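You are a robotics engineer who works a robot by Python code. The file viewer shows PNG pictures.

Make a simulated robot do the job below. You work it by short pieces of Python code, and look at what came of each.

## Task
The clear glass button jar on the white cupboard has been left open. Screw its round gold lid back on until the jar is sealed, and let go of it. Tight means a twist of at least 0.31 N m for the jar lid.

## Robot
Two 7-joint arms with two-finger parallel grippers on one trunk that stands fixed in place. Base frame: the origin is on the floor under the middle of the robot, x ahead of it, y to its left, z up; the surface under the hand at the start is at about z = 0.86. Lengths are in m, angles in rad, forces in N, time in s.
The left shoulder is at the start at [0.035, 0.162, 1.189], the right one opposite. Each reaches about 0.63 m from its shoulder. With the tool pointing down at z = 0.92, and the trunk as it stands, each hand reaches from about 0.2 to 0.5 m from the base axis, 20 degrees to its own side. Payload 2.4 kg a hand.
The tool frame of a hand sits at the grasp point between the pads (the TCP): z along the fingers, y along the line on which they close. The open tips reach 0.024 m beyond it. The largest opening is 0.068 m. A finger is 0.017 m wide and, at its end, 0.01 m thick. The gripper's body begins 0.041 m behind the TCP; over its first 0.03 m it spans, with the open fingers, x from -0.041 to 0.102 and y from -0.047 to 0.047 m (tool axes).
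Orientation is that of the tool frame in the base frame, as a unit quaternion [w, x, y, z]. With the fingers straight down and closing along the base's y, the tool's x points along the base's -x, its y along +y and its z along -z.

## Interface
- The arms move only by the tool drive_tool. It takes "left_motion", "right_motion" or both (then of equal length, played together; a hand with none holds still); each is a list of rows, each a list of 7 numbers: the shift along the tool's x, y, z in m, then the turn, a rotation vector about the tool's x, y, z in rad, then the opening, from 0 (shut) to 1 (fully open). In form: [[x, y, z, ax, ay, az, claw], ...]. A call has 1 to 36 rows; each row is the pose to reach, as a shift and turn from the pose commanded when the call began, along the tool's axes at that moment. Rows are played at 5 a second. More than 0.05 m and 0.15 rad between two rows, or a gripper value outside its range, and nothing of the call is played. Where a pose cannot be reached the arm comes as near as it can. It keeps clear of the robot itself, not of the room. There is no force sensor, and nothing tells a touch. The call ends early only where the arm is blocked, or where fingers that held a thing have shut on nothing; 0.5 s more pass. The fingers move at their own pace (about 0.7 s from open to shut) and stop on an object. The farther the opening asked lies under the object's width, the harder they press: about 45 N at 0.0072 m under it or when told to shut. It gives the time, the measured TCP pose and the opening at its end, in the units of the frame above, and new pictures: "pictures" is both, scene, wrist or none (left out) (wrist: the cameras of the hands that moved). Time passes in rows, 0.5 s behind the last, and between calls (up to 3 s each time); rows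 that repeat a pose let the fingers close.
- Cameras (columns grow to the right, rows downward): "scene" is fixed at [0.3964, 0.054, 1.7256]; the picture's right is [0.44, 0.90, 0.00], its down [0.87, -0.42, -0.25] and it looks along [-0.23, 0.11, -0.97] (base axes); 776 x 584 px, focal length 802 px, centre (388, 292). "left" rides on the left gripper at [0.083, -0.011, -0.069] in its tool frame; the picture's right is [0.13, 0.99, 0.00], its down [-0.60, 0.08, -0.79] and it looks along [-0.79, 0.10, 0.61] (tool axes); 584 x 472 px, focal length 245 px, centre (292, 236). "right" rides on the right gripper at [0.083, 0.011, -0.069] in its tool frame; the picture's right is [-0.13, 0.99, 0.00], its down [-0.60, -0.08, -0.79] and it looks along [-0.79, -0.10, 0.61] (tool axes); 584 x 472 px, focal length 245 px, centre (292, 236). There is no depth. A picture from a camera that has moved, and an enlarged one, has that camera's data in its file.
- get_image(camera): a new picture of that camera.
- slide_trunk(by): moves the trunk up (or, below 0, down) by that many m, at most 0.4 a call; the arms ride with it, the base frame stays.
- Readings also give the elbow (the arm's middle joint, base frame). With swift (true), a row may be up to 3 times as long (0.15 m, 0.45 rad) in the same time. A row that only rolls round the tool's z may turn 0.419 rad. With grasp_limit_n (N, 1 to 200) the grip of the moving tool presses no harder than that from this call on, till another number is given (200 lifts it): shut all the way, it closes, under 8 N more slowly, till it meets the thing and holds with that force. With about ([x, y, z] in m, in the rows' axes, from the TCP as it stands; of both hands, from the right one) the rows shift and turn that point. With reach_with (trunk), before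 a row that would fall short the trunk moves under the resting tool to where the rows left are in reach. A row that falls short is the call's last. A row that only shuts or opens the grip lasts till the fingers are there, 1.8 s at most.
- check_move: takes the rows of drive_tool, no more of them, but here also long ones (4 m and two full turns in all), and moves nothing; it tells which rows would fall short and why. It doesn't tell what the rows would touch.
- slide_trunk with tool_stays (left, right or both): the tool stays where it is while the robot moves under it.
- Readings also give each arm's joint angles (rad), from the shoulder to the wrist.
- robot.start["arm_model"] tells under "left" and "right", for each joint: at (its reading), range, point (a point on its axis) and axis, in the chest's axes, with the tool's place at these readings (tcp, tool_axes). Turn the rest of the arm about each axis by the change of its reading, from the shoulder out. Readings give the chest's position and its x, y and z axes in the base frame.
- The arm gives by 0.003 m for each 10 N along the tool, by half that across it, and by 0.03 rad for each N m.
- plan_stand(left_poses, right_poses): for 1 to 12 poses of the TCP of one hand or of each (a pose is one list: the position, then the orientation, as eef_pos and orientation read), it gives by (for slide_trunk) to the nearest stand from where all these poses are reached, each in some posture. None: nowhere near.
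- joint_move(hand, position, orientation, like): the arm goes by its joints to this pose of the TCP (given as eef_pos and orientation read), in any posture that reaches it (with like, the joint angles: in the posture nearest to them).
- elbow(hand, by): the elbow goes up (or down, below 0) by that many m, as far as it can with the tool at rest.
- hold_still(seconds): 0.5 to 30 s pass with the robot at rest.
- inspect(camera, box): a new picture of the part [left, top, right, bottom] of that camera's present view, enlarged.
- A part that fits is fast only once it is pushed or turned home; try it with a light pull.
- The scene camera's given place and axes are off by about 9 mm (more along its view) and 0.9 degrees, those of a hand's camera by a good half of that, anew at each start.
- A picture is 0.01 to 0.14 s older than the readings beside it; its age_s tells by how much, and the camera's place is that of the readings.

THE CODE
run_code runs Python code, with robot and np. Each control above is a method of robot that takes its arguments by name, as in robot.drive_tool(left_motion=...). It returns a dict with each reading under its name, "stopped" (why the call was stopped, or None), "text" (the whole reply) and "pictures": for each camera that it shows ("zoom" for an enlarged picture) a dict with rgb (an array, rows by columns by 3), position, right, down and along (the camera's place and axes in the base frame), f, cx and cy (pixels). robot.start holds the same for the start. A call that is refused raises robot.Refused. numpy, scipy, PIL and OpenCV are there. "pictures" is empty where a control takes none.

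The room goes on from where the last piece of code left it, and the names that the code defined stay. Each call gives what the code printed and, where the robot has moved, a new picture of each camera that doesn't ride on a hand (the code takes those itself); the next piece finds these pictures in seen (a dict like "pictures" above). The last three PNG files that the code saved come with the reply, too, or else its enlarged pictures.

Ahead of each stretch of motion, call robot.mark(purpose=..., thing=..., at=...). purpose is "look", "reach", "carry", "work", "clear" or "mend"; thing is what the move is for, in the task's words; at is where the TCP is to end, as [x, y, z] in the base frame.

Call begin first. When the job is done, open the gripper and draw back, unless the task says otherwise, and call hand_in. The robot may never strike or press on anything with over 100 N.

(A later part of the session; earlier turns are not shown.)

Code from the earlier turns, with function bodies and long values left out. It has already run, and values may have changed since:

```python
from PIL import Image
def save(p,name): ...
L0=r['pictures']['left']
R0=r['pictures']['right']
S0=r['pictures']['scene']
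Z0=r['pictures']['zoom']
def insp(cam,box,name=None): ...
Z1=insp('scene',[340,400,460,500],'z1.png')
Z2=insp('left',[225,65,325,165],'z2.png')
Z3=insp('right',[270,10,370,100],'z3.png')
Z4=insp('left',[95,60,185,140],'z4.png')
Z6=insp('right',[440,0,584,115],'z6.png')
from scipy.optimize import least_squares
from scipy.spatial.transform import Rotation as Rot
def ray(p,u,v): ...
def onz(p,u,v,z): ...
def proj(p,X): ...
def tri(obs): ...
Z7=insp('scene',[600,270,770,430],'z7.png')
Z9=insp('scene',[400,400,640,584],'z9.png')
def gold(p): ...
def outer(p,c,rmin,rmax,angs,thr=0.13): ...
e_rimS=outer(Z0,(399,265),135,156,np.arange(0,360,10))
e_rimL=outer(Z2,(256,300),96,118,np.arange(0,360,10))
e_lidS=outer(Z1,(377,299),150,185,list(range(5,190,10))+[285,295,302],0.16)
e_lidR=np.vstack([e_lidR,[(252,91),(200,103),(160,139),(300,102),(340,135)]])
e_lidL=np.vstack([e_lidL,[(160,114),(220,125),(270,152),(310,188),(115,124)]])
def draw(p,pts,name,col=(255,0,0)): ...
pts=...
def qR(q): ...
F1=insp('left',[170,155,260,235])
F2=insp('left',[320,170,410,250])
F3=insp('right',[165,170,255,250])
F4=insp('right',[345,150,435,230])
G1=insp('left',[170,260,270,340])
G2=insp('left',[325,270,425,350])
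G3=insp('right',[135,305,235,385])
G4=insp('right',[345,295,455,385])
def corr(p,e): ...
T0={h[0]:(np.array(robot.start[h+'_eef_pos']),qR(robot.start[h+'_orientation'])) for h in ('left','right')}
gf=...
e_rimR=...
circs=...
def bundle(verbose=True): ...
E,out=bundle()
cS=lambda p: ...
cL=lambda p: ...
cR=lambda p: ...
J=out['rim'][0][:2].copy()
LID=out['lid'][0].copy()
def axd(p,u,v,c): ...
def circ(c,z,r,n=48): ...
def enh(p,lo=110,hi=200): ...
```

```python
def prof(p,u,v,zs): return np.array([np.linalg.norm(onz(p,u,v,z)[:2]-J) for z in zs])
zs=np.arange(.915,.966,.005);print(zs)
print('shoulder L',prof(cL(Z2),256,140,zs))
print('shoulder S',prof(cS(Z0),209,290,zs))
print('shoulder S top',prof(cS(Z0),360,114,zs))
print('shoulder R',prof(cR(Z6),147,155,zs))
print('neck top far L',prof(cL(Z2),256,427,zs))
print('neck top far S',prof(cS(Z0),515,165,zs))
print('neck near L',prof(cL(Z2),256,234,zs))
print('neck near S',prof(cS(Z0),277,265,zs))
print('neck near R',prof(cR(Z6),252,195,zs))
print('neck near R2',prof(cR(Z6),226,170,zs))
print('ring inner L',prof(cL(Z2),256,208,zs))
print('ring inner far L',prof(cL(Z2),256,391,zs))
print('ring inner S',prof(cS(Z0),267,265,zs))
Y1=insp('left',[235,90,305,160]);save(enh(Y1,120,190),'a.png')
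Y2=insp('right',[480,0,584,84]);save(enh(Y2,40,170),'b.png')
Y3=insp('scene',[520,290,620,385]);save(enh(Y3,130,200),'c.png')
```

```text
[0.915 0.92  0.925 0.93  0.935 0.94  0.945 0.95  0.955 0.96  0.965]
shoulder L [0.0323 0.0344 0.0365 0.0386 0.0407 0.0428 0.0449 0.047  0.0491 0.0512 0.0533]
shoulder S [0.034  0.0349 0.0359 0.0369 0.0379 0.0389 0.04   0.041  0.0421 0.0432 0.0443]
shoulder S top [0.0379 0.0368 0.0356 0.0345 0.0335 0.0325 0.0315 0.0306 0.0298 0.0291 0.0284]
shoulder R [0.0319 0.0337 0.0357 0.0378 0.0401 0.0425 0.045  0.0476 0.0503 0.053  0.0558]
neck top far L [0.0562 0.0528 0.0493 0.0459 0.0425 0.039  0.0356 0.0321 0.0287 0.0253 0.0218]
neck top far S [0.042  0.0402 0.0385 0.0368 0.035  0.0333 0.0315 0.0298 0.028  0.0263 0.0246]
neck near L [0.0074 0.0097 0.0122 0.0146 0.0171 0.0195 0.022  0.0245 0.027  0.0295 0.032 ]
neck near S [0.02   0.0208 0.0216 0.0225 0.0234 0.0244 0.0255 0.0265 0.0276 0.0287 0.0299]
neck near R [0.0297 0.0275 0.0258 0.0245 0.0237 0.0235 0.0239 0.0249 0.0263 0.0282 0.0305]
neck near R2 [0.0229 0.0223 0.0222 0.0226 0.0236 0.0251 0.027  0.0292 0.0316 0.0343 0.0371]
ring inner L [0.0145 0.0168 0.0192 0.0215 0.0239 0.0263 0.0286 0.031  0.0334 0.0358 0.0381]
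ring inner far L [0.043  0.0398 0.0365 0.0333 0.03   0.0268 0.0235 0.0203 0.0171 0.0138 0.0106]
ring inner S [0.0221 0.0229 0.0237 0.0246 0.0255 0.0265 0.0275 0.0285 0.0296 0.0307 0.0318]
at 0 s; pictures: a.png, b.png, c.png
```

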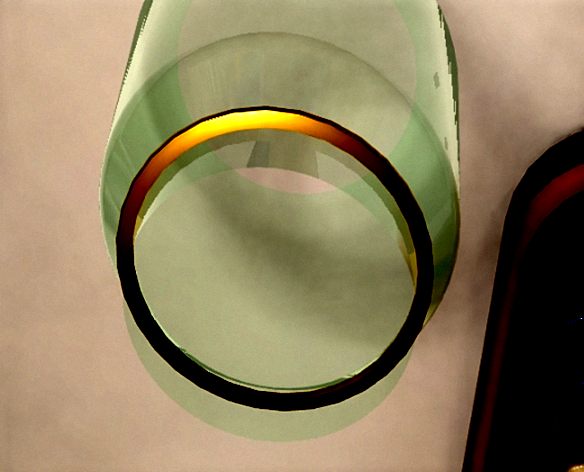

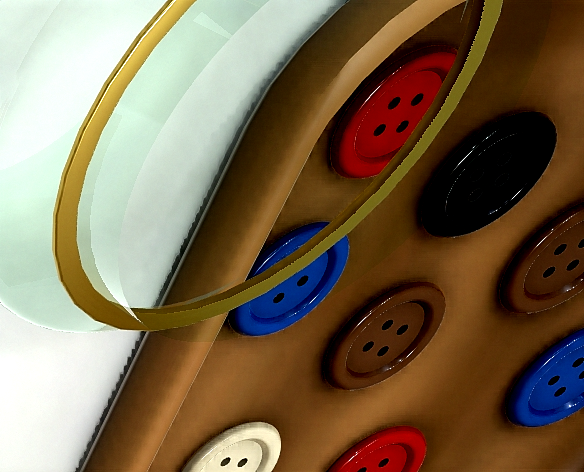

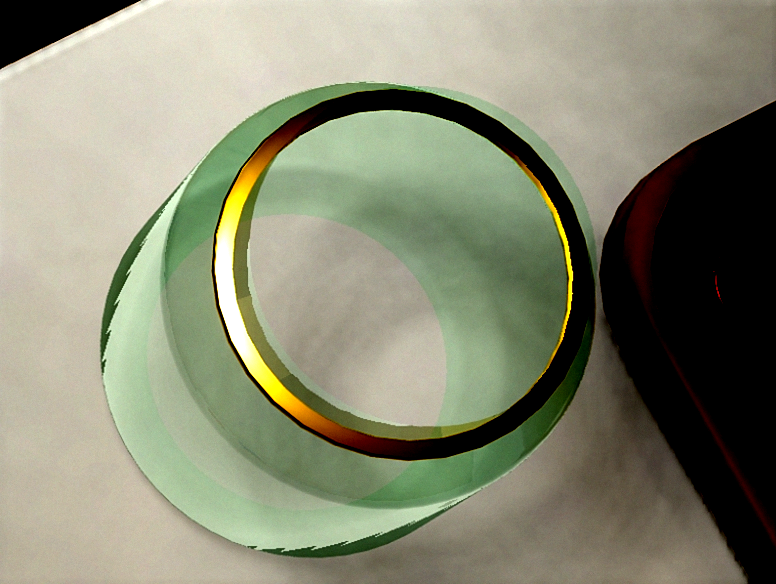

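```python
def Rq(Rm):
    q=Rot.from_matrix(Rm).as_quat();return [float(q[3]),float(q[0]),float(q[1]),float(q[2])]
def Rdown(az):
    a=np.radians(az);x=np.array([np.cos(a),np.sin(a),0]);z=np.array([0,0,-1.]);return np.stack([x,np.cross(z,x),z],1)
def Rside(az,tilt):
    a,t=np.radians([az,tilt]);z=np.array([np.cos(a)*np.cos(t),np.sin(a)*np.cos(t),-np.sin(t)])
    x=np.array([np.cos(a)*np.sin(t),np.sin(a)*np.sin(t),np.cos(t)]);return np.stack([x,np.cross(z,x),z],1)
CMD={'left':(T0['l'][0].copy(),Rdown(180)),'right':(T0['r'][0].copy(),Rdown(180))}
def rows(h,poses):
    P0,R0_=CMD[h];o=[];prev=np.zeros(3)
    for P,Rm,g in poses:
        rv=Rot.from_matrix(R0_.T@Rm).as_rotvec();n=np.linalg.norm(rv)
        if n>1e-6:
            c=[rv+k*2*np.pi*rv/n for k in (-1,0,1)];rv=min(c,key=lambda a:np.linalg.norm(a-prev))
        prev=rv
        o.append([float(a) for a in (*(R0_.T@(np.array(P)-P0)),*rv,g)])
    return o
for z in (1.26,1.28,1.30):
    print(z,[T0['r'][1].T@(onz(cS(S0),u,v,z)-T0['r'][0]) for u,v in [(277,207),(314,198),(325,238),(287,250)]])
print('box',[T0['r'][1].T@(onz(cS(S0),u,v,1.26)-T0['r'][0]) for u,v in [(357,449),(403,428)]])
def side(az,tilt,z,d):
    Rm=Rside(az,tilt);a=np.radians(az)
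    tip=np.array([J[0]-d*np.cos(a),J[1]-d*np.sin(a),z]);return tip-0.024*Rm[:,2],Rm
for az,tilt,z in [(55,0,.905),(55,10,.893),(55,20,.885)]:
    Pr,Rr=side(az,tilt,z,.012);Pp,_=side(az,tilt,z+.04,.07)
    lp=[([J[0],J[1],1.1],Rdown(250),1),([J[0],J[1],1.0],Rdown(300),1)]+[([J[0],J[1],.972],Rdown(a),1) for a in range(300,-41,-20)]
    rp=[(Pp,Rr,1)]+[(Pr,Rr,1)]*(len(lp)-1)
    print(az,tilt,robot.check_move(left_motion=rows('left',lp),right_motion=rows('right',rp))['text'])
    print(robot.plan_stand(left_poses=[[.361,.08,.884]+Rq(Rdown(270)),[float(J[0]),float(J[1]),.972]+Rq(Rdown(180))],right_poses=[list(map(float,Pr))+Rq(Rr)])['text'])
W=insp('scene',[510,0,776,220],'w.png');W2=insp('scene',[240,180,450,460],'w2.png')
```

```text
1.26 [array([ 0.1103,  0.0041, -0.0743]), array([ 0.1056,  0.027 , -0.0742]), array([ 0.0791,  0.0222, -0.0743]), array([ 0.0823, -0.0017, -0.0743])]
1.28 [array([ 0.1023,  0.0035, -0.0943]), array([ 0.0979,  0.0255, -0.0942]), array([ 0.0725,  0.0208, -0.0943]), array([ 0.0756, -0.0021, -0.0943])]
1.3 [array([ 0.0944,  0.003 , -0.1143]), array([ 0.0901,  0.0239, -0.1143]), array([ 0.0659,  0.0195, -0.1143]), array([ 0.0689, -0.0024, -0.1143])]
box [array([-0.0435, -0.0147, -0.0743]), array([-0.0444,  0.0141, -0.0743])]
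55 0 left hand would fall short: row 20 (row 20: joint 1, 7 at its end (1 is at the shoulder); short by 0.002 m and 0.262 rad; another posture of the arm reaches the last pose; with reach_with the robot looks for a place from which the rows are in reach)
by: None
55 10 left hand would fall short: row 20 (row 20: joint 1, 7 at its end (1 is at the shoulder); short by 0.002 m and 0.262 rad; another posture of the arm reaches the last pose; with reach_with the robot looks for a place from which the rows are in reach)
by: 0.0
55 20 left hand would fall short: row 20 (row 20: joint 1, 7 at its end (1 is at the shoulder); short by 0.001 m and 0.262 rad; another posture of the arm reaches the last pose; with reach_with the robot looks for a place from which the rows are in reach)
by: 0.0
at 0 s; pictures: scene, w.png, w2.png
```

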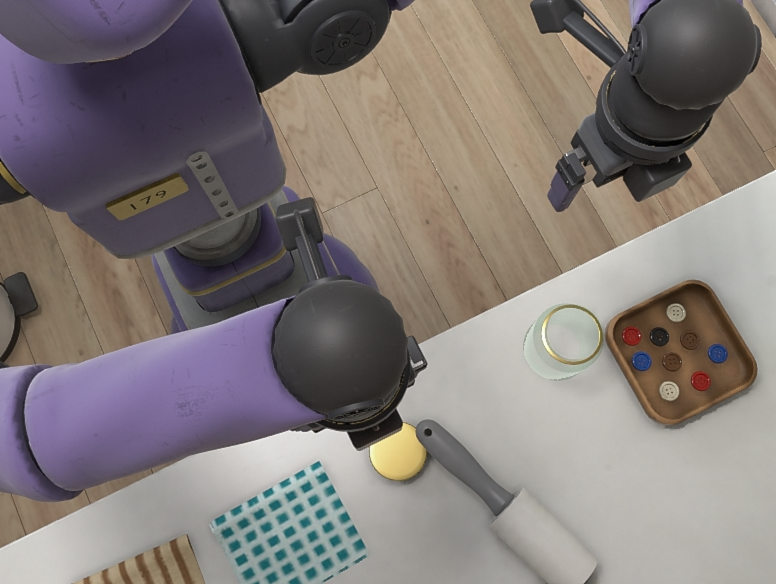

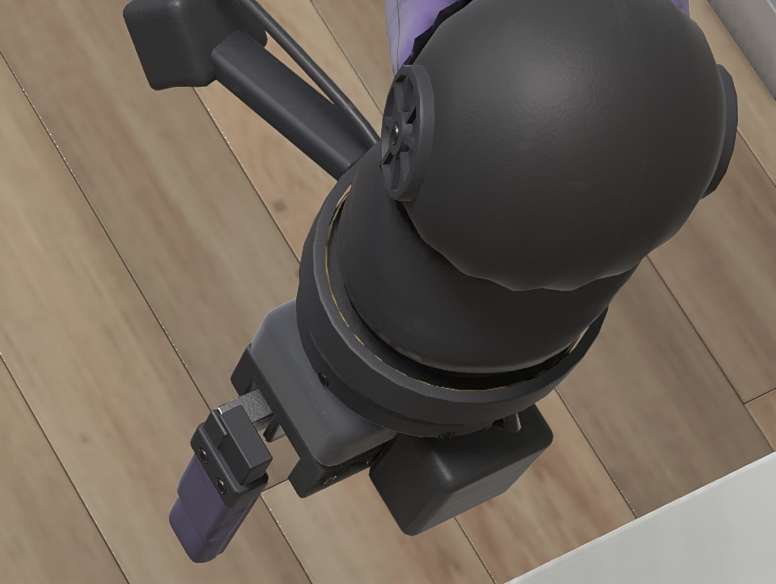

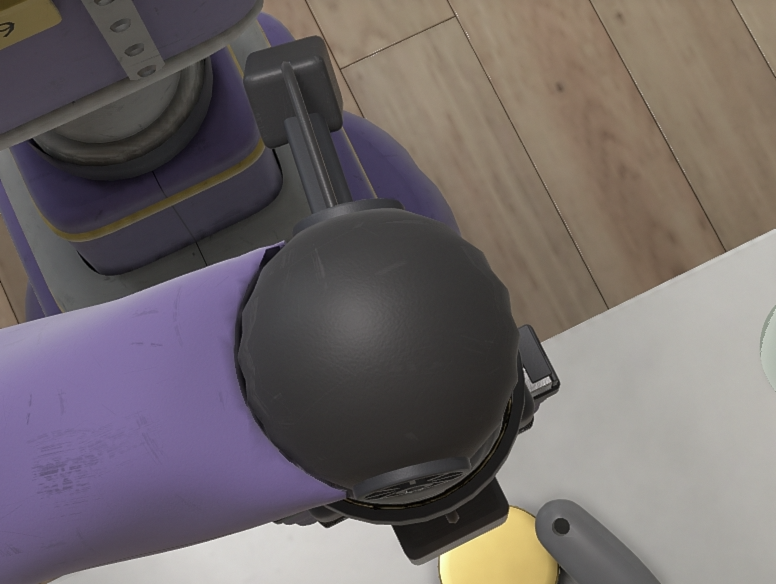

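```python
Pr,Rr=side(58,8,.896,.013);Pp,_=side(58,8,.9,.06)
for zl in (.972,.96,.945,.93,.90):
    lp=[([J[0],J[1],1.1],Rdown(250),1),([J[0],J[1],1.0],Rdown(300),1)]+[([J[0],J[1],zl],Rdown(a),1) for a in range(300,170,-10)]
    rp=[(Pp,Rr,1)]+[(Pr,Rr,1)]*(len(lp)-1)
    print(zl,robot.check_move(left_motion=rows('left',lp),right_motion=rows('right',rp))['text'])
for a in (305,315,325,335):
    lp=[([.361,.08,.95],Rdown(282),1),([.361,.08,.884],Rdown(282),1),([.361,.08,1.0],Rdown(282),1),([J[0],J[1],1.0],Rdown(a),1),([J[0],J[1],.975],Rdown(a),1)]
    rp=[(Pp,Rr,1)]*len(lp)
    print(a,robot.check_move(left_motion=rows('left',lp),right_motion=rows('right',rp))['text'])
print('chest',[onz(cS(S0),u,v,z) for u,v,z in [(150,200,1.1),(120,257,1.0),(285,190,1.0),(130,120,1.2)]])
def cambox(h,P,Rm,a=.013,b=.013,d0=0.,d1=.022):
    s=1 if h=='r' else -1
    c=np.array([.083,.011*s,-.069]);r=np.array([-.132*s,.9913,0]);dn=np.array([-.605,-.08*s,-.792]);al=np.array([-.785,-.1047*s,.6105])
    return np.array([P+Rm@(c+i*a*r+j*b*dn-k*al) for i in(-1,1) for j in(-1,1) for k in(d0,d1)])
print(cambox('r',np.zeros(3),np.eye(3)))
W=insp('scene',[510,0,620,90]);W2=insp('scene',[250,185,360,275])
Image.fromarray(np.hstack([draw(enh(W,0,150),proj(cS(W),cambox('l',*T0['l'])),None),draw(enh(W2,0,150),proj(cS(W2),cambox('r',*T0['r'])),None)])).save('o.png')
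```

```text
0.972 every row is in reach
0.96 every row is in reach
0.945 every row is in reach
0.93 every row is in reach
0.9 every row is in reach
305 left hand would fall short: row 1, 2, 3 (row 1: the arm would meet the other arm; short by 0.137 m and 0.733 rad; another posture of the arm reaches the last pose; with reach_with the robot looks for a place from which the rows are in reach)
right hand would fall short: row 1 (row 1: the arm would meet the other arm; short by 0.135 m and 0.995 rad; another posture of the arm reaches the last pose; with reach_with the robot looks for a place from which the rows are in reach)
315 left hand would fall short: row 1, 2, 3 (row 1: the arm would meet the other arm; short by 0.137 m and 0.733 rad; another posture of the arm reaches the last pose; with reach_with the robot looks for a place from which the rows are in reach)
right hand would fall short: row 1 (row 1: the arm would meet the other arm; short by 0.135 m and 0.995 rad; another posture of the arm reaches the last pose; with reach_with the robot looks for a place from which the rows are in reach)
325 left hand would fall short: row 1, 2, 3 (row 1: the arm would meet the other arm; short by 0.137 m and 0.733 rad; another posture of the arm reaches the last pose; with reach_with the robot looks for a place from which the rows are in reach)
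right hand would fall short: row 1 (row 1: the arm would meet the other arm; short by 0.135 m and 0.995 rad; another posture of the arm reaches the last pose; with reach_with the robot looks for a place from which the rows are in reach)
335 left hand would fall short: row 1, 2, 3 (row 1: the arm would meet the other arm; short by 0.137 m and 0.733 rad; another posture of the arm reaches the last pose; with reach_with the robot looks for a place from which the rows are in reach)
right hand would fall short: row 1 (row 1: the arm would meet the other arm; short by 0.135 m and 0.995 rad; another posture of the arm reaches the last pose; with reach_with the robot looks for a place from which the rows are in reach)
chest [array([ 0.0973, -0.0222,  1.1   ]), array([ 0.09  , -0.0806,  1.    ]), array([0.0969, 0.087 , 1.    ]), array([ 0.0824, -0.0007,  1.2   ])]
[[ 0.0926 -0.0008 -0.0587]
 [ 0.1099  0.0015 -0.0721]
 [ 0.0769 -0.0029 -0.0793]
 [ 0.0941 -0.0006 -0.0927]
 [ 0.0891  0.0249 -0.0587]
 [ 0.1064  0.0272 -0.0721]
 [ 0.0734  0.0228 -0.0793]
 [ 0.0907  0.0252 -0.0927]]
at 0 s; pictures: scene, o.png
```

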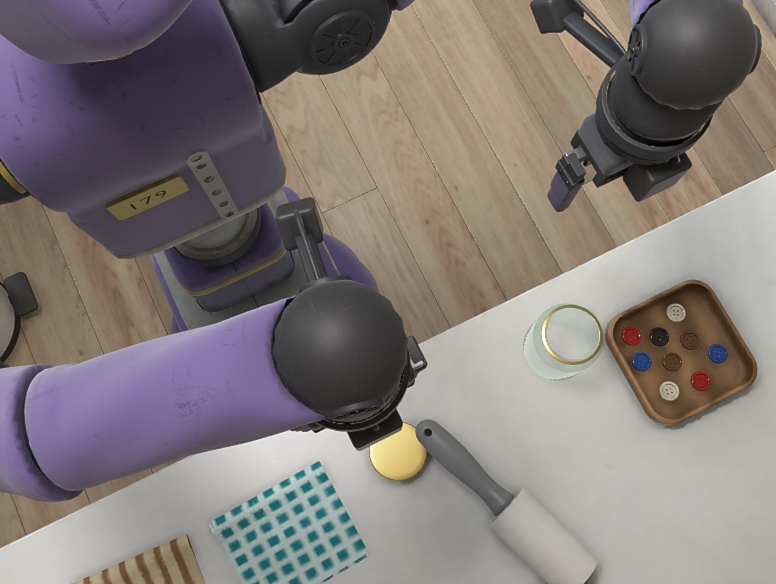

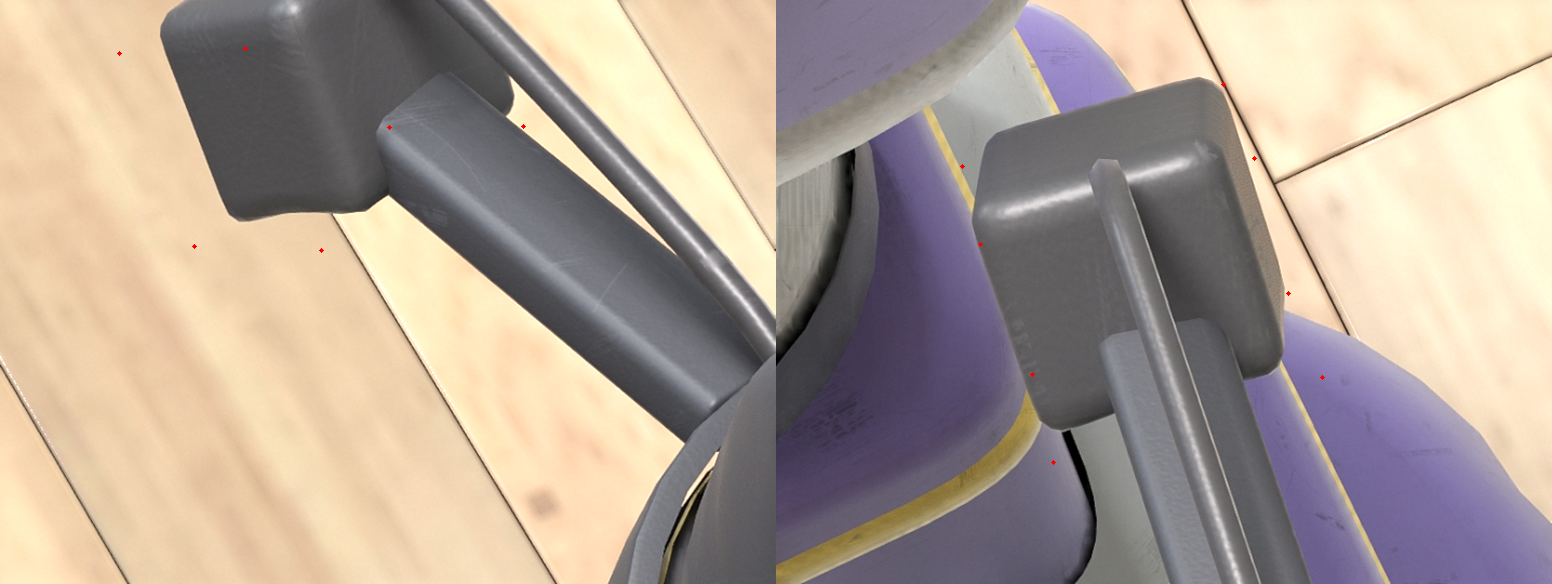

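```python
from scipy.spatial import cKDTree
AM=robot.start['arm_model'];ST=dict(robot.start)
def fk(h,q,st=None):
    st=st or ST;m=AM[h];Rm=np.eye(3);t=np.zeros(3);ps=[];ax=[]
    for i in range(7):
        p=np.array(m['point'][i]);a=np.array(m['axis'][i]);a=a/np.linalg.norm(a)
        ps.append(Rm@p+t);ax.append(Rm@a)
        Ri=Rot.from_rotvec(a*(q[i]-m['at'][i])).as_matrix();t=t+Rm@(p-Ri@p);Rm=Rm@Ri
    C=np.array(st['chest axes']).T;c=np.array(st['chest position'])
    return c+C@(Rm@m['tcp']+t),C@Rm@np.array(m['tool_axes']).T,np.array([c+C@p for p in ps]),np.array([C@a for a in ax])
def ik(h,q,P,Rm):
    q=np.array(q,float)
    for _ in range(30):
        p,r,ps,ax=fk(h,q);e=np.r_[P-p,Rot.from_matrix(Rm@r.T).as_rotvec()]
        Jm=np.vstack([np.cross(ax,p-ps).T,ax.T]);q+=Jm.T@np.linalg.solve(Jm@Jm.T+1e-4*np.eye(6),e)*.6
    return q
def boxp(lo,hi,s=.006):
    return np.stack(np.meshgrid(*[np.linspace(a,b,max(2,int((b-a)/s)+1)) for a,b in zip(lo,hi)]),-1).reshape(-1,3)
def gmodel(h):
    s=1 if h=='right' else -1
    c=np.array([.083,.011*s,-.069]);B=np.array([[-.132*s,.9913,0],[-.605,-.08*s,-.792],[-.785,-.1047*s,.6105]])
    ring=boxp([-.04,-.04,-.2],[.04,.04,-.08],.008);ring=ring[np.hypot(ring[:,0],ring[:,1])<.041]
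    return np.vstack([boxp([-.0085,.034,-.06],[.0085,.047,.024]),boxp([-.0085,-.047,-.06],[.0085,-.034,.024]),boxp([-.02,-.035,-.08],[.025,.035,-.041]),boxp([-.043,-.016,-.085],[-.02,.016,-.045]),ring,c+boxp([-.013,-.013,-.024],[.013,.013,0])@B,boxp([.035,-.008+.008*s,-.11],[.085,.008+.008*s,-.078])])
GM={h:gmodel(h) for h in('left','right')}
def segd(X,a,b):
    t=np.clip((X-a)@(b-a)/((b-a)@(b-a)),0,1);return np.linalg.norm(X-a-t[:,None]*(b-a),axis=1).min()
def sim(lp,rp,every=2):
    ql,qr=ST['left_joint angles'],ST['right_joint angles']
    for i,(l,r) in enumerate(zip(lp,rp)):
        ql=ik('left',ql,np.array(l[0]),l[1]);qr=ik('right',qr,np.array(r[0]),r[1])
        A=l[0]+GM['left']@l[1].T;B=r[0]+GM['right']@r[1].T;pl=fk('left',ql)[2];pr=fk('right',qr)[2]
        if i%every==0 or i==len(lp)-1:
            print(i,'hh %.3f  Lfore-R %.3f Rfore-L %.3f'%(cKDTree(A).query(B)[0].min(),segd(B,pl[3],pl[5])-.045,segd(A,pr[3],pr[5])-.045),'el',pl[3].round(2),pr[3].round(2),ql.round(1),qr.round(1))
def ease(t,a=.25):
    t=np.clip(t,0,1);v=1/(1-a)
    return v*t*t/(2*a) if t<a else (1-v*(1-t)**2/(2*a) if t>1-a else v*(t-a/2))
def slerp(A,B,s): return A@Rot.from_rotvec(s*Rot.from_matrix(A.T@B).as_rotvec()).as_matrix()
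def bez(ps,s):
    ps=[np.array(p,float) for p in ps]
    while len(ps)>1: ps=[a+(b-a)*s for a,b in zip(ps,ps[1:])]
    return ps[0]
AZ,TILT=58,9
Pp,Rr=side(AZ,TILT,.903,.045)
N=36;lp=[];rp=[]
for i in range(1,N+1):
    s=ease(i/24)
    rp.append((bez([CMD['right'][0],[.305,.12,.98],Pp],s),slerp(CMD['right'][1],Rr,s),1))
    s=ease((i-13)/(N-13))
    lp.append((bez([CMD['left'][0],[.39,.2,1.13],[LID[0],LID[1],.955]],s),Rdown(180+102*s),1))
sim(lp+[(np.array([LID[0],LID[1],.884]),Rdown(282),1)],rp+[(*side(AZ,TILT,.895,.013),1)])
print(robot.check_move(left_motion=rows('left',lp),right_motion=rows('right',rp))['text'])
```

```text
0 hh 0.156  Lfore-R 0.167 Rfore-L 0.167 el [0.05 0.37 1.3 ] [ 0.25 -0.14  1.29] [ 0.2  2.   0.2  2.   2.1 -1.7  0.4] [ 2.1  0.  -1.5  1.3 -1.2  1.8 -1.8]
2 hh 0.151  Lfore-R 0.172 Rfore-L 0.172 el [0.05 0.37 1.3 ] [ 0.26 -0.15  1.28] [ 0.2  2.   0.2  2.   2.1 -1.7  0.4] [ 2.   0.1 -1.5  1.3 -1.2  1.7 -1.7]
4 hh 0.143  Lfore-R 0.177 Rfore-L 0.183 el [0.05 0.37 1.3 ] [ 0.26 -0.16  1.26] [ 0.2  2.   0.2  2.   2.1 -1.7  0.4] [ 1.9  0.1 -1.5  1.4 -1.2  1.6 -1.6]
6 hh 0.132  Lfore-R 0.179 Rfore-L 0.191 el [0.05 0.37 1.3 ] [ 0.27 -0.18  1.23] [ 0.2  2.   0.2  2.   2.1 -1.7  0.4] [ 1.8  0.2 -1.5  1.6 -1.2  1.3 -1.4]
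8 hh 0.119  Lfore-R 0.185 Rfore-L 0.200 el [0.05 0.37 1.3 ] [ 0.27 -0.19  1.2 ] [ 0.2  2.   0.2  2.   2.1 -1.7  0.4] [ 1.7  0.2 -1.6  1.7 -1.3  1.1 -1.2]
10 hh 0.111  Lfore-R 0.198 Rfore-L 0.205 el [0.05 0.37 1.3 ] [ 0.27 -0.2   1.17] [ 0.2  2.   0.2  2.   2.1 -1.7  0.4] [ 1.5  0.3 -1.6  1.7 -1.5  0.8 -1. ]
12 hh 0.107  Lfore-R 0.214 Rfore-L 0.207 el [0.05 0.37 1.3 ] [ 0.27 -0.2   1.13] [ 0.2  2.   0.2  2.   2.1 -1.7  0.4] [ 1.4  0.3 -1.7  1.8 -1.7  0.6 -0.7]
14 hh 0.107  Lfore-R 0.230 Rfore-L 0.207 el [0.05 0.37 1.31] [ 0.25 -0.2   1.08] [ 0.1  2.1  0.2  2.   2.1 -1.6  0.5] [ 1.2  0.3 -1.6  1.7 -2.1  0.4 -0.3]
16 hh 0.101  Lfore-R 0.239 Rfore-L 0.199 el [0.07 0.36 1.32] [ 0.21 -0.18  1.02] [ 0.   2.1  0.3  1.9  2.2 -1.5  0.6] [ 0.8  0.2 -1.4  1.6 -2.5  0.4 -0.1]
18 hh 0.095  Lfore-R 0.239 Rfore-L 0.192 el [0.09 0.34 1.34] [ 0.15 -0.15  0.98] [-0.1  2.2  0.3  1.9  2.2 -1.4  0.8] [ 0.5  0.  -1.2  1.5 -2.8  0.3 -0. ]
20 hh 0.092  Lfore-R 0.231 Rfore-L 0.189 el [0.12 0.32 1.35] [ 0.11 -0.12  0.97] [-0.3  2.4  0.4  1.9  2.3 -1.3  1. ] [ 0.4 -0.1 -1.1  1.4 -2.9  0.2 -0. ]
22 hh 0.090  Lfore-R 0.217 Rfore-L 0.186 el [0.15 0.3  1.35] [ 0.1  -0.1   0.96] [-0.4  2.5  0.4  1.8  2.3 -1.2  1.2] [ 0.3 -0.2 -1.   1.3 -3.   0.1 -0.1]
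24 hh 0.060  Lfore-R 0.194 Rfore-L 0.160 el [0.17 0.28 1.35] [ 0.1  -0.1   0.97] [-0.5  2.6  0.4  1.8  2.4 -1.   1.5] [ 0.3 -0.2 -1.   1.3 -3.   0.1 -0.1]
26 hh 0.026  Lfore-R 0.169 Rfore-L 0.125 el [0.19 0.25 1.35] [ 0.1  -0.1   0.97] [-0.6  2.7  0.4  1.8  2.4 -0.9  1.7] [ 0.3 -0.2 -1.   1.3 -3.   0.1 -0.1]
28 hh 0.028  Lfore-R 0.143 Rfore-L 0.092 el [0.21 0.22 1.34] [ 0.1  -0.1   0.97] [-0.7  2.9  0.4  1.8  2.5 -0.8  2. ] [ 0.3 -0.2 -1.   1.3 -3.   0.1 -0.1]
30 hh 0.046  Lfore-R 0.119 Rfore-L 0.068 el [0.23 0.19 1.32] [ 0.1  -0.1   0.97] [-0.8  3.   0.4  1.7  2.5 -0.7  2.2] [ 0.3 -0.2 -1.   1.3 -3.   0.1 -0.1]
32 hh 0.045  Lfore-R 0.105 Rfore-L 0.057 el [0.24 0.16 1.31] [ 0.1  -0.1   0.97] [-0.9  3.1  0.3  1.7  2.6 -0.6  2.3] [ 0.3 -0.2 -1.   1.3 -3.   0.1 -0.1]
34 hh 0.047  Lfore-R 0.099 Rfore-L 0.054 el [0.25 0.15 1.3 ] [ 0.1  -0.1   0.97] [-0.9  3.1  0.3  1.7  2.6 -0.5  2.4] [ 0.3 -0.2 -1.   1.3 -3.   0.1 -0.1]
36 hh 0.047  Lfore-R 0.075 Rfore-L 0.044 el [0.27 0.14 1.24] [ 0.12 -0.07  0.98] [-1.2  3.2  0.3  1.6  2.6 -0.4  2.5] [ 0.4 -0.3 -1.   1.  -3.   0.  -0. ]
left hand would fall short: row 32, 33, 34, 35, 36 (row 32: joint 1, 2 at its end (1 is at the shoulder); short by 0.018 m and 0.07 rad; another posture of the arm reaches the last pose; with reach_with the robot looks for a place from which the rows are in reach)
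at 0 s; pictures: scene
```

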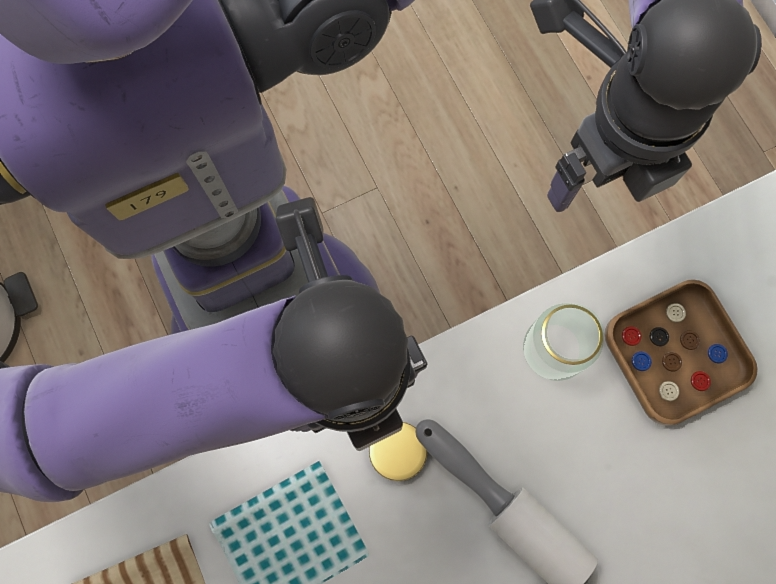

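```python
RNG=np.array(AM['left']['range'])
def ikfix(h,q0,P,Rm,ez):
    def f(q):
        p,r,ps,ax=fk(h,q);return np.r_[(P-p)*10,Rot.from_matrix(Rm@r.T).as_rotvec(),(ps[3][2]-ez)*3]
    s=least_squares(f,np.clip(q0,RNG[:,0]+.01,RNG[:,1]-.01),bounds=(RNG[:,0],RNG[:,1]));return s.x,s.cost
for P,a in (([LID[0],LID[1],.97],282),([LID[0],LID[1],.884],282),([J[0],J[1],.972],282)):
  print(P,a)
  for ez in (1.08,1.12,1.16,1.2,1.24,1.28):
    q,c=ikfix('left',[1.4,.5,1.2,1.5,1.5,-1.3,2.],np.array(P),Rdown(a),ez);print(ez,q.round(2),round(c,5),fk('left',q)[2][3].round(3))
print('right')
for ez in (.98,1.0,1.03,1.06,1.09,1.12):
    q,c=ikfix('right',[.8,0,-1.2,1.2,-1.5,.4,-.5],*side(AZ,TILT,.895,.013),ez);print(ez,q.round(2),round(c,5),fk('right',q)[2][3].round(3))
```

```text
[np.float64(0.3613343560490503), np.float64(0.08010525773940501), 0.97] 282
1.08 [ 1.06  0.47 -1.01  1.72  1.09 -1.88  2.8 ] 0.0 [0.23  0.251 1.08 ]
1.12 [ 1.28  0.55 -1.31  1.72  1.28 -1.68  2.89] 0.0 [0.24  0.266 1.12 ]
1.16 [ 1.5   0.57 -1.61  1.72  1.45 -1.48  2.93] 0.0 [0.248 0.27  1.16 ]
1.2 [ 1.72  0.54 -1.91  1.72  1.61 -1.27  2.94] 0.0 [0.252 0.263 1.2  ]
1.24 [ 1.93  0.44 -2.2   1.72  1.8  -1.05  2.91] 0.0 [0.254 0.245 1.24 ]
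1.28 [ 2.12  0.27 -2.5   1.72  2.09 -0.8   2.78] 0.0 [0.252 0.21  1.28 ]
[np.float64(0.3613343560490503), np.float64(0.08010525773940501), 0.884] 282
1.08 [ 1.1   0.51 -1.38  1.56  1.11 -1.49  2.81] 0.0 [0.228 0.255 1.08 ]
1.12 [ 1.33  0.51 -1.72  1.56  1.3  -1.28  2.89] 0.0 [0.245 0.256 1.12 ]
1.16 [ 1.56  0.45 -2.05  1.56  1.5  -1.06  2.93] 0.0 [0.259 0.244 1.16 ]
1.2 [ 1.76  0.3  -2.39  1.56  1.75 -0.8   2.91] 0.0 [0.269 0.216 1.2  ]
1.24 [ 1.86  0.19 -2.57  1.57  1.93 -0.65  2.87] 0.00177 [0.271 0.193 1.221]
1.28 [ 1.87  0.2  -2.57  1.6   1.89 -0.64  2.9 ] 0.01522 [0.27  0.195 1.224]
[np.float64(0.3378634121125539), np.float64(0.2836103978595977), 0.972] 282
1.08 [ 0.64  0.96 -0.42  1.78  1.11 -1.89  2.21] 0.0 [0.134 0.352 1.08 ]
1.12 [ 0.87  1.13 -0.8   1.78  1.29 -1.69  2.29] 0.0 [0.134 0.37  1.12 ]
1.16 [ 1.31  1.22 -1.38  1.78  1.44 -1.49  2.33] 0.0 [0.137 0.377 1.16 ]
1.2 [ 1.84  1.19 -2.04  1.78  1.59 -1.28  2.35] 0.0 [0.145 0.375 1.2  ]
1.24 [ 2.19  1.06 -2.54  1.78  1.76 -1.07  2.32] 0.0 [0.157 0.363 1.24 ]
1.28 [ 2.21  1.02 -2.57  1.77  1.78 -1.07  2.32] 0.00601 [0.161 0.359 1.244]
right
0.98 [ 0.32 -0.35 -0.9   0.99 -1.75  0.06 -1.4 ] 4e-05 [ 0.107 -0.061  0.983]
1.0 [ 0.64 -0.23 -1.46  0.99 -1.29 -0.29 -1.23] 0.0 [ 0.161 -0.083  1.   ]
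1.03 [ 0.89 -0.25 -1.88  0.99 -1.05 -0.53 -0.97] 0.0 [ 0.195 -0.079  1.03 ]
1.06 [ 1.07 -0.35 -2.23  0.99 -0.84 -0.71 -0.75] 0.0 [ 0.211 -0.062  1.06 ]
1.09 [ 1.17 -0.4  -2.38  1.02 -0.72 -0.77 -0.66] 0.00104 [ 0.217 -0.053  1.077]
1.12 [ 1.22 -0.4  -2.4   1.07 -0.67 -0.77 -0.66] 0.00734 [ 0.222 -0.053  1.086]
at 0 s; pictures: none, as the robot has not moved
```

```python
q0=np.array(ST['left_joint angles'])
B=Pp+GM['right']@Rr.T;tB=cKDTree(B)
for zt,ez in ((.97,1.15),(.97,1.10),(1.03,1.15)):
    q1,c=ikfix('left',[1.3,.5,-1.3,1.7,1.3,-1.6,2.7],np.array([LID[0],LID[1],zt]),Rdown(272),ez);print(zt,ez,q1.round(2),c)
    for s in np.linspace(0,1,13):
        p,r,ps,ax=fk('left',q0+(q1-q0)*s);A=p+GM['left']@r.T
        print(round(s,2),p.round(3),r[:,2].round(2),ps[3].round(2),round(tB.query(A)[0].min(),3))
print(robot.check_move(right_motion=rows('right',rp[:24]))['text'])
print('back edge',onz(cR(R0),292,220,.858),onz(cL(L0),292,242,.858))
print('spool', ray(cR(R0),514,335), ray(cL(L0),100,348))
```

```text
0.97 1.15 [ 1.45  0.57 -1.54  1.72  1.41 -1.53  2.75] 4.43604247543085e-30
0.0 [0.25  0.301 1.17 ] [ 0.  0. -1.] [0.04 0.38 1.3 ] 0.141
0.08 [0.253 0.314 1.147] [ 0.02 -0.09 -1.  ] [0.04 0.39 1.27] 0.133
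0.17 [0.259 0.319 1.121] [ 0.03 -0.17 -0.99] [0.04 0.4  1.24] 0.12
0.25 [0.268 0.315 1.093] [ 0.02 -0.24 -0.97] [0.05 0.4  1.21] 0.106
0.33 [0.28  0.303 1.066] [ 0.01 -0.3  -0.96] [0.06 0.4  1.19] 0.09
0.42 [0.293 0.282 1.041] [-0.02 -0.34 -0.94] [0.08 0.4  1.16] 0.075
0.5 [0.306 0.256 1.021] [-0.05 -0.36 -0.93] [0.11 0.39 1.15] 0.061
0.58 [0.319 0.225 1.004] [-0.08 -0.36 -0.93] [0.13 0.38 1.13] 0.039
0.67 [0.33  0.193 0.991] [-0.1  -0.33 -0.94] [0.16 0.36 1.12] 0.013
0.75 [0.339 0.16  0.982] [-0.11 -0.28 -0.95] [0.18 0.34 1.12] 0.002
0.83 [0.347 0.129 0.976] [-0.1  -0.2  -0.97] [0.21 0.32 1.13] 0.014
0.92 [0.354 0.102 0.972] [-0.07 -0.11 -0.99] [0.23 0.3  1.14] 0.032
1.0 [0.361 0.08  0.97 ] [-0. -0. -1.] [0.25 0.27 1.15] 0.046
0.97 1.1 [ 1.17  0.52 -1.16  1.72  1.19 -1.78  2.68] 4.507631785124796e-28
0.0 [0.25  0.301 1.17 ] [ 0.  0. -1.] [0.04 0.38 1.3 ] 0.141
0.08 [0.253 0.316 1.148] [ 0.01 -0.06 -1.  ] [0.04 0.39 1.27] 0.134
0.17 [0.258 0.324 1.122] [ 0.01 -0.12 -0.99] [0.05 0.4  1.24] 0.123
0.25 [0.266 0.323 1.095] [ 0.   -0.18 -0.98] [0.05 0.4  1.21] 0.112
0.33 [0.276 0.315 1.067] [-0.01 -0.22 -0.98] [0.07 0.4  1.18] 0.098
0.42 [0.287 0.299 1.041] [-0.04 -0.25 -0.97] [0.08 0.4  1.16] 0.085
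0.5 [0.3   0.277 1.019] [-0.06 -0.27 -0.96] [0.1  0.39 1.14] 0.076
0.58 [0.313 0.25  1.   ] [-0.09 -0.26 -0.96] [0.12 0.37 1.12] 0.055
0.67 [0.326 0.218 0.985] [-0.11 -0.24 -0.96] [0.15 0.36 1.1 ] 0.033
0.75 [0.337 0.184 0.975] [-0.11 -0.2  -0.97] [0.17 0.34 1.1 ] 0.009
0.83 [0.347 0.149 0.97 ] [-0.1  -0.15 -0.98] [0.19 0.31 1.09] 0.008
0.92 [0.355 0.114 0.968] [-0.06 -0.08 -0.99] [0.22 0.29 1.09] 0.026
1.0 [0.361 0.08  0.97 ] [-0. -0. -1.] [0.24 0.26 1.1 ] 0.046
1.03 1.15 [ 1.41  0.55 -1.25  1.74  1.42 -1.8   2.75] 6.864380392452111e-26
0.0 [0.25  0.301 1.17 ] [ 0.  0. -1.] [0.04 0.38 1.3 ] 0.141
0.08 [0.251 0.314 1.151] [ 0.02 -0.08 -1.  ] [0.04 0.39 1.27] 0.136
0.17 [0.256 0.319 1.129] [ 0.02 -0.15 -0.99] [0.04 0.4  1.24] 0.125
0.25 [0.264 0.316 1.106] [ 0.01 -0.22 -0.98] [0.05 0.4  1.21] 0.111
0.33 [0.274 0.305 1.083] [ 0.   -0.27 -0.96] [0.07 0.4  1.19] 0.098
0.42 [0.287 0.287 1.064] [-0.02 -0.31 -0.95] [0.08 0.4  1.16] 0.083
0.5 [0.301 0.263 1.047] [-0.05 -0.33 -0.94] [0.11 0.39 1.15] 0.068
0.58 [0.315 0.235 1.035] [-0.08 -0.33 -0.94] [0.13 0.37 1.13] 0.044
0.67 [0.328 0.204 1.028] [-0.1  -0.31 -0.95] [0.16 0.36 1.13] 0.013
0.75 [0.339 0.171 1.024] [-0.11 -0.26 -0.96] [0.18 0.34 1.12] 0.002
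0.83 [0.348 0.139 1.023] [-0.1  -0.19 -0.98] [0.21 0.32 1.13] 0.012
0.92 [0.356 0.108 1.025] [-0.06 -0.1  -0.99] [0.23 0.29 1.14] 0.039
1.0 [0.361 0.08  1.03 ] [-0. -0. -1.] [0.25 0.27 1.15] 0.067
every row is in reach
back edge [0.6866 0.0124 0.858 ] [0.6911 0.3645 0.858 ]
spool (array([0.2499, 0.069 , 1.2457]), array([ 0.8141,  0.5428, -0.2065])) (array([0.1662, 0.2914, 1.2451]), array([ 0.8653, -0.4661, -0.1844]))
at 0 s; pictures: scene
```

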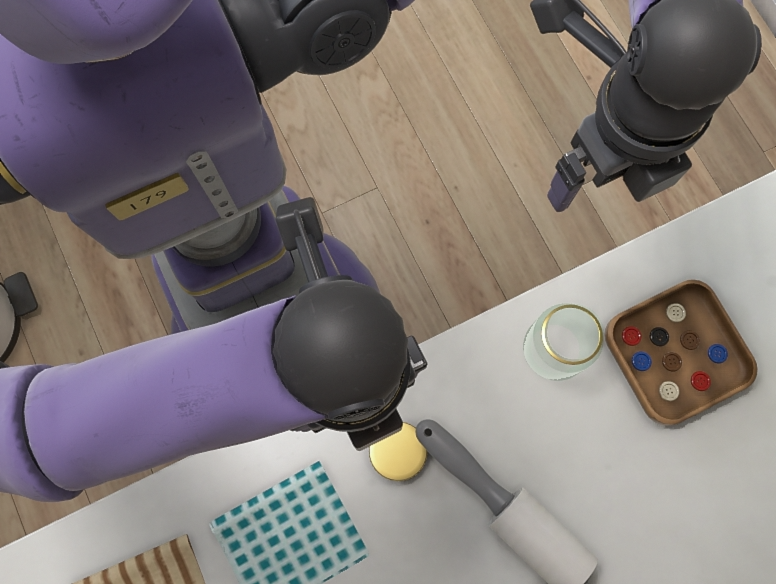

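```python
for P,a in (([.40,.20,1.07],250),([.40,.14,1.06],265),([.41,.12,1.03],270),([.39,.12,1.10],270),([.41,.16,1.04],260)):
  for ez in (1.15,1.19):
    q1,c=ikfix('left',[1.3,.5,-1.3,1.7,1.3,-1.6,2.7],np.array(P),Rdown(a),ez);d=[];zm=[]
    for s in np.linspace(0,1,25):
        p,r,ps,ax=fk('left',q0+(q1-q0)*s);A=p+GM['left']@r.T;d.append(tB.query(A)[0].min());zm.append(A[:,2].min())
    print(P,a,ez,q1.round(2),round(c,4),round(min(d),3),round(min(zm),3))
print([round((r[0]+GM['right']@r[1].T)[:,2].min(),3) for r in rp[:24]])
```

```text
[0.4, 0.2, 1.07] 250 1.15 [ 1.35  0.73 -0.92  1.51  1.31 -2.    1.88] 0.0 0.075 1.027
[0.4, 0.2, 1.07] 250 1.19 [ 1.61  0.81 -1.34  1.51  1.54 -1.78  1.92] 0.0 0.071 1.024
[0.4, 0.14, 1.06] 265 1.15 [ 1.38  0.59 -1.03  1.53  1.33 -1.95  2.32] 0.0 0.039 1.016
[0.4, 0.14, 1.06] 265 1.19 [ 1.62  0.66 -1.39  1.53  1.55 -1.74  2.35] 0.0 0.032 1.018
[0.41, 0.12, 1.03] 270 1.15 [ 1.41  0.55 -1.19  1.46  1.34 -1.81  2.42] 0.0 0.033 0.991
[0.41, 0.12, 1.03] 270 1.19 [ 1.63  0.59 -1.54  1.46  1.57 -1.6   2.44] 0.0 0.022 0.993
[0.39, 0.12, 1.1] 270 1.15 [ 1.47  0.56 -1.01  1.57  1.42 -2.01  2.51] 0.0021 0.042 1.04
[0.39, 0.12, 1.1] 270 1.19 [ 1.59  0.58 -1.19  1.55  1.53 -1.93  2.52] 0.0 0.041 1.041
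[0.41, 0.16, 1.04] 260 1.15 [ 1.39  0.65 -1.11  1.48  1.34 -1.85  2.15] 0.0 0.048 1.002
[0.41, 0.16, 1.04] 260 1.19 [ 1.63  0.7  -1.49  1.48  1.56 -1.64  2.17] 0.0 0.039 1.002
[np.float64(1.159), np.float64(1.153), np.float64(1.142), np.float64(1.127), np.float64(1.108), np.float64(1.086), np.float64(1.063), np.float64(1.042), np.float64(1.023), np.float64(1.004), np.float64(0.987), np.float64(0.972), np.float64(0.958), np.float64(0.946), np.float64(0.934), np.float64(0.925), np.float64(0.916), np.float64(0.906), np.float64(0.894), np.float64(0.885), np.float64(0.879), np.float64(0.874), np.float64(0.872), np.float64(0.871)]
at 0 s; pictures: none, as the robot has not moved
```

```python
LOG=[]
def meas(h,st=None):
    st=st or ST;return np.array(st[h+'_eef_pos']),qR(st[h+'_orientation'])
def report(r):
    global ST
    ST={**ST,**r};LOG.append((dict(ST),dict(CMD)))
    print('t',r.get('time'),'stopped',r['stopped'])
    for h in ('left','right'):
        P,Rm=meas(h);print(h,P,'dP',P-CMD[h][0],'dR',Rot.from_matrix(Rm@CMD[h][1].T).as_rotvec(),'gap',ST[h+'_finger_gap'],'q',ST[h+'_joint angles'],'el',ST[h+'_elbow'])
def go(lp=None,rp=None,**kw):
    if lp: kw['left_motion']=rows('left',lp)
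    if rp: kw['right_motion']=rows('right',rp)
    r=robot.drive_tool(**kw)
    if lp: CMD['left']=(np.array(lp[-1][0],float),lp[-1][1])
    if rp: CMD['right']=(np.array(rp[-1][0],float),rp[-1][1])
    report(r)
    if r['stopped']: print(r['text'])
    return r
fl=lambda P:[float(a) for a in P]
robot.mark(purpose='reach',thing='button jar',at=fl(Pp))
r=go(rp=rp[:24],pictures='wrist');print(r['text'])
R1=r['pictures']['right'];save(R1,'r1.png')
L1=robot.get_image(camera='left')['pictures']['left'];save(L1,'l1.png')
```

```text
t 6.5 stopped None
left [0.254  0.3029 1.1699] dP [-0.0001 -0.0001  0.0003] dR [-0.002  0.002  0.   ] gap 0.0681 q [0.215, 2.021, 0.175, 1.988, 2.115, -1.672, 0.452] el [0.0433, 0.3745, 1.3025]
right [0.3006 0.2226 0.907 ] dP [-0.0009 -0.0027  0.0002] dR [0.0007 0.0023 0.0087] gap 0.068 q [0.942, -0.084, -1.944, 1.33, -0.89, -0.677, -1.145] el [0.2136, -0.1152, 1.0309]
time: 6.5
left_eef_pos: [0.254, 0.3029, 1.1699]
left_orientation: [-0.001, 0.0, 1.0, -0.001]
left_finger_gap: 0.0681
left_joint angles: [0.215, 2.021, 0.175, 1.988, 2.115, -1.672, 0.452]
left_elbow: [0.0433, 0.3745, 1.3025]
right_eef_pos: [0.3006, 0.2226, 0.907]
right_orientation: [-0.318, 0.664, 0.371, 0.566]
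right_finger_gap: 0.068
right_joint angles: [0.942, -0.084, -1.944, 1.33, -0.89, -0.677, -1.145]
right_elbow: [0.2136, -0.1152, 1.0309]
right joints allow a turn about the tool's z of: [2.967, -2.269]
trunk travel left (down, up): [-0.403, 0.446]
chest position: [0.0193, 0.0028, 1.1897]
chest axes: [[0.9979, -0.0002, -0.0651], [0.0, 1.0, -0.0026], [0.0651, 0.0026, 0.9979]]
at 7 s; pictures: scene, r1.png, l1.png
```

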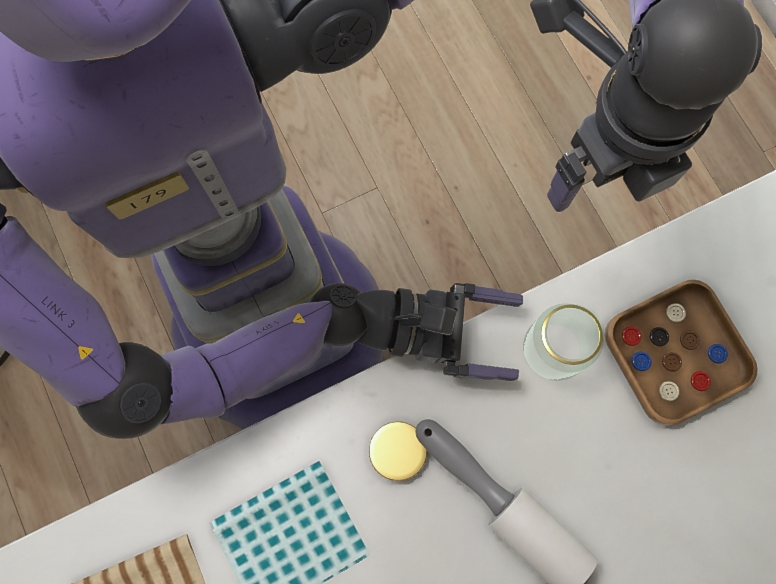

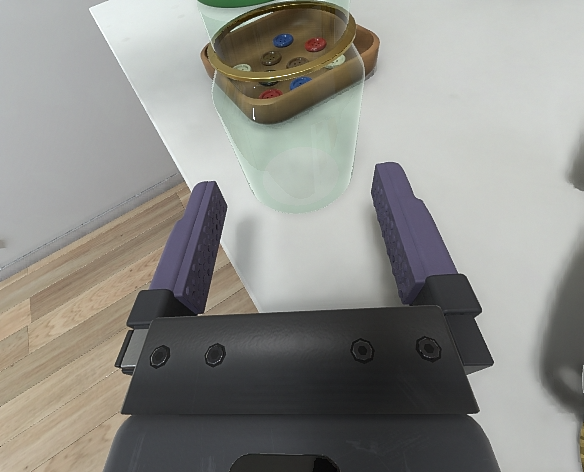

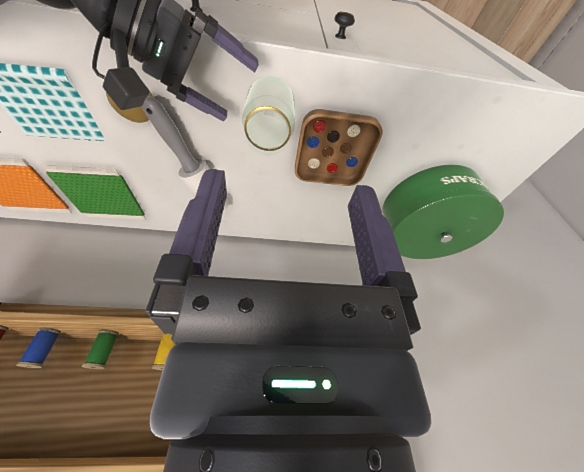

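```python
def jarpts(c=None):
    c=J if c is None else c
    return np.vstack([circ(c,.9412,.0306),circ(c,.956,.0278,24),circ(c,.923,.0355,24),circ(c,.859,.035,24)])
def tips(h,st=None):
    P,Rm=meas(h,st);g=(st or ST)[h+'_finger_gap']/2
    return np.array([P+Rm@[x,y,.024] for x in(.008,-.008) for y in(-g,g)])
A1=insp('right',[150,0,430,226]);A2=insp('left',[80,0,300,160]);A3=insp('scene',[390,260,620,410])
ST1=dict(ST)
ex=np.vstack([jarpts(),tips('right'),cambox('r',*meas('right'))])
draw(A1,proj(cR(A1),np.vstack([jarpts(),tips('right')])),'a.png');draw(A2,proj(cL(A2),ex),'b.png');draw(A3,proj(cS(A3),ex),'c.png')
P,Rm=meas('right');print(Rm.T@(A1['position']-P),Rm.T@A1['along'],Rm.T@(R1['position']-P),Rm.T@R1['along'])
```

```text
[ 0.0832  0.0099 -0.0676] [-0.7874 -0.1004  0.6084] [ 0.0832  0.0099 -0.0676] [-0.7874 -0.1004  0.6084]
at 7 s; pictures: a.png, b.png, c.png
```

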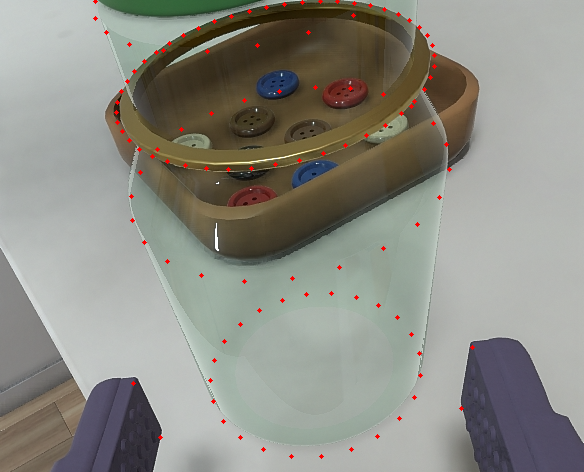

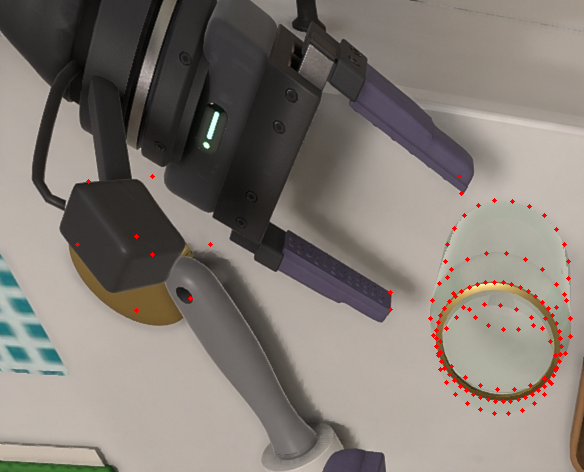

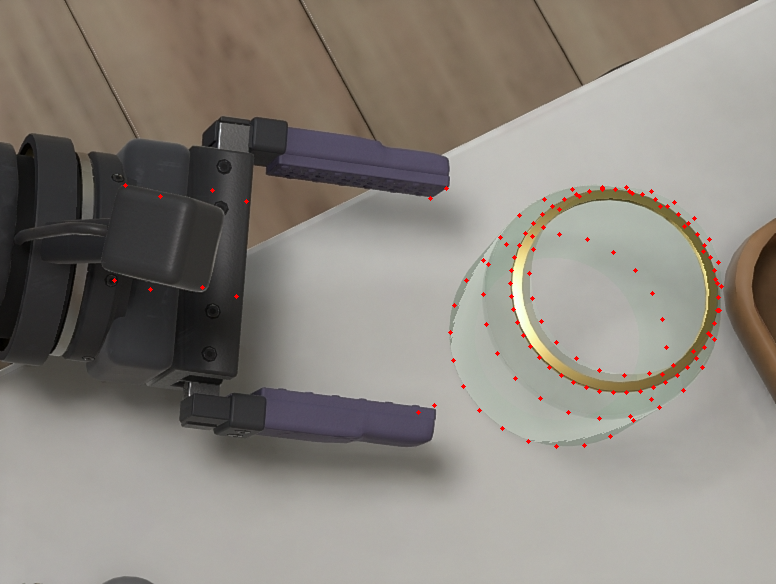

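```python
B2=insp('left',[80,25,170,115]);B3=insp('scene',[385,285,475,355])
bx=cambox('r',*meas('right'),a=.012,b=.012,d0=.005,d1=.026);print(bx)
draw(enh(B2,0,150),proj(cL(B2),bx),'a.png');draw(enh(B3,0,150),proj(cS(B3),bx),'b.png')
A4=insp('right',[190,0,390,162],'c.png')
```

```text
[[0.2769 0.1823 1.0114]
 [0.2735 0.1726 1.0297]
 [0.2642 0.1654 1.0001]
 [0.2609 0.1556 1.0183]
 [0.2969 0.1695 1.0082]
 [0.2936 0.1597 1.0265]
 [0.2843 0.1525 0.9969]
 [0.2809 0.1428 1.0152]]
at 7 s; pictures: a.png, b.png, c.png
```

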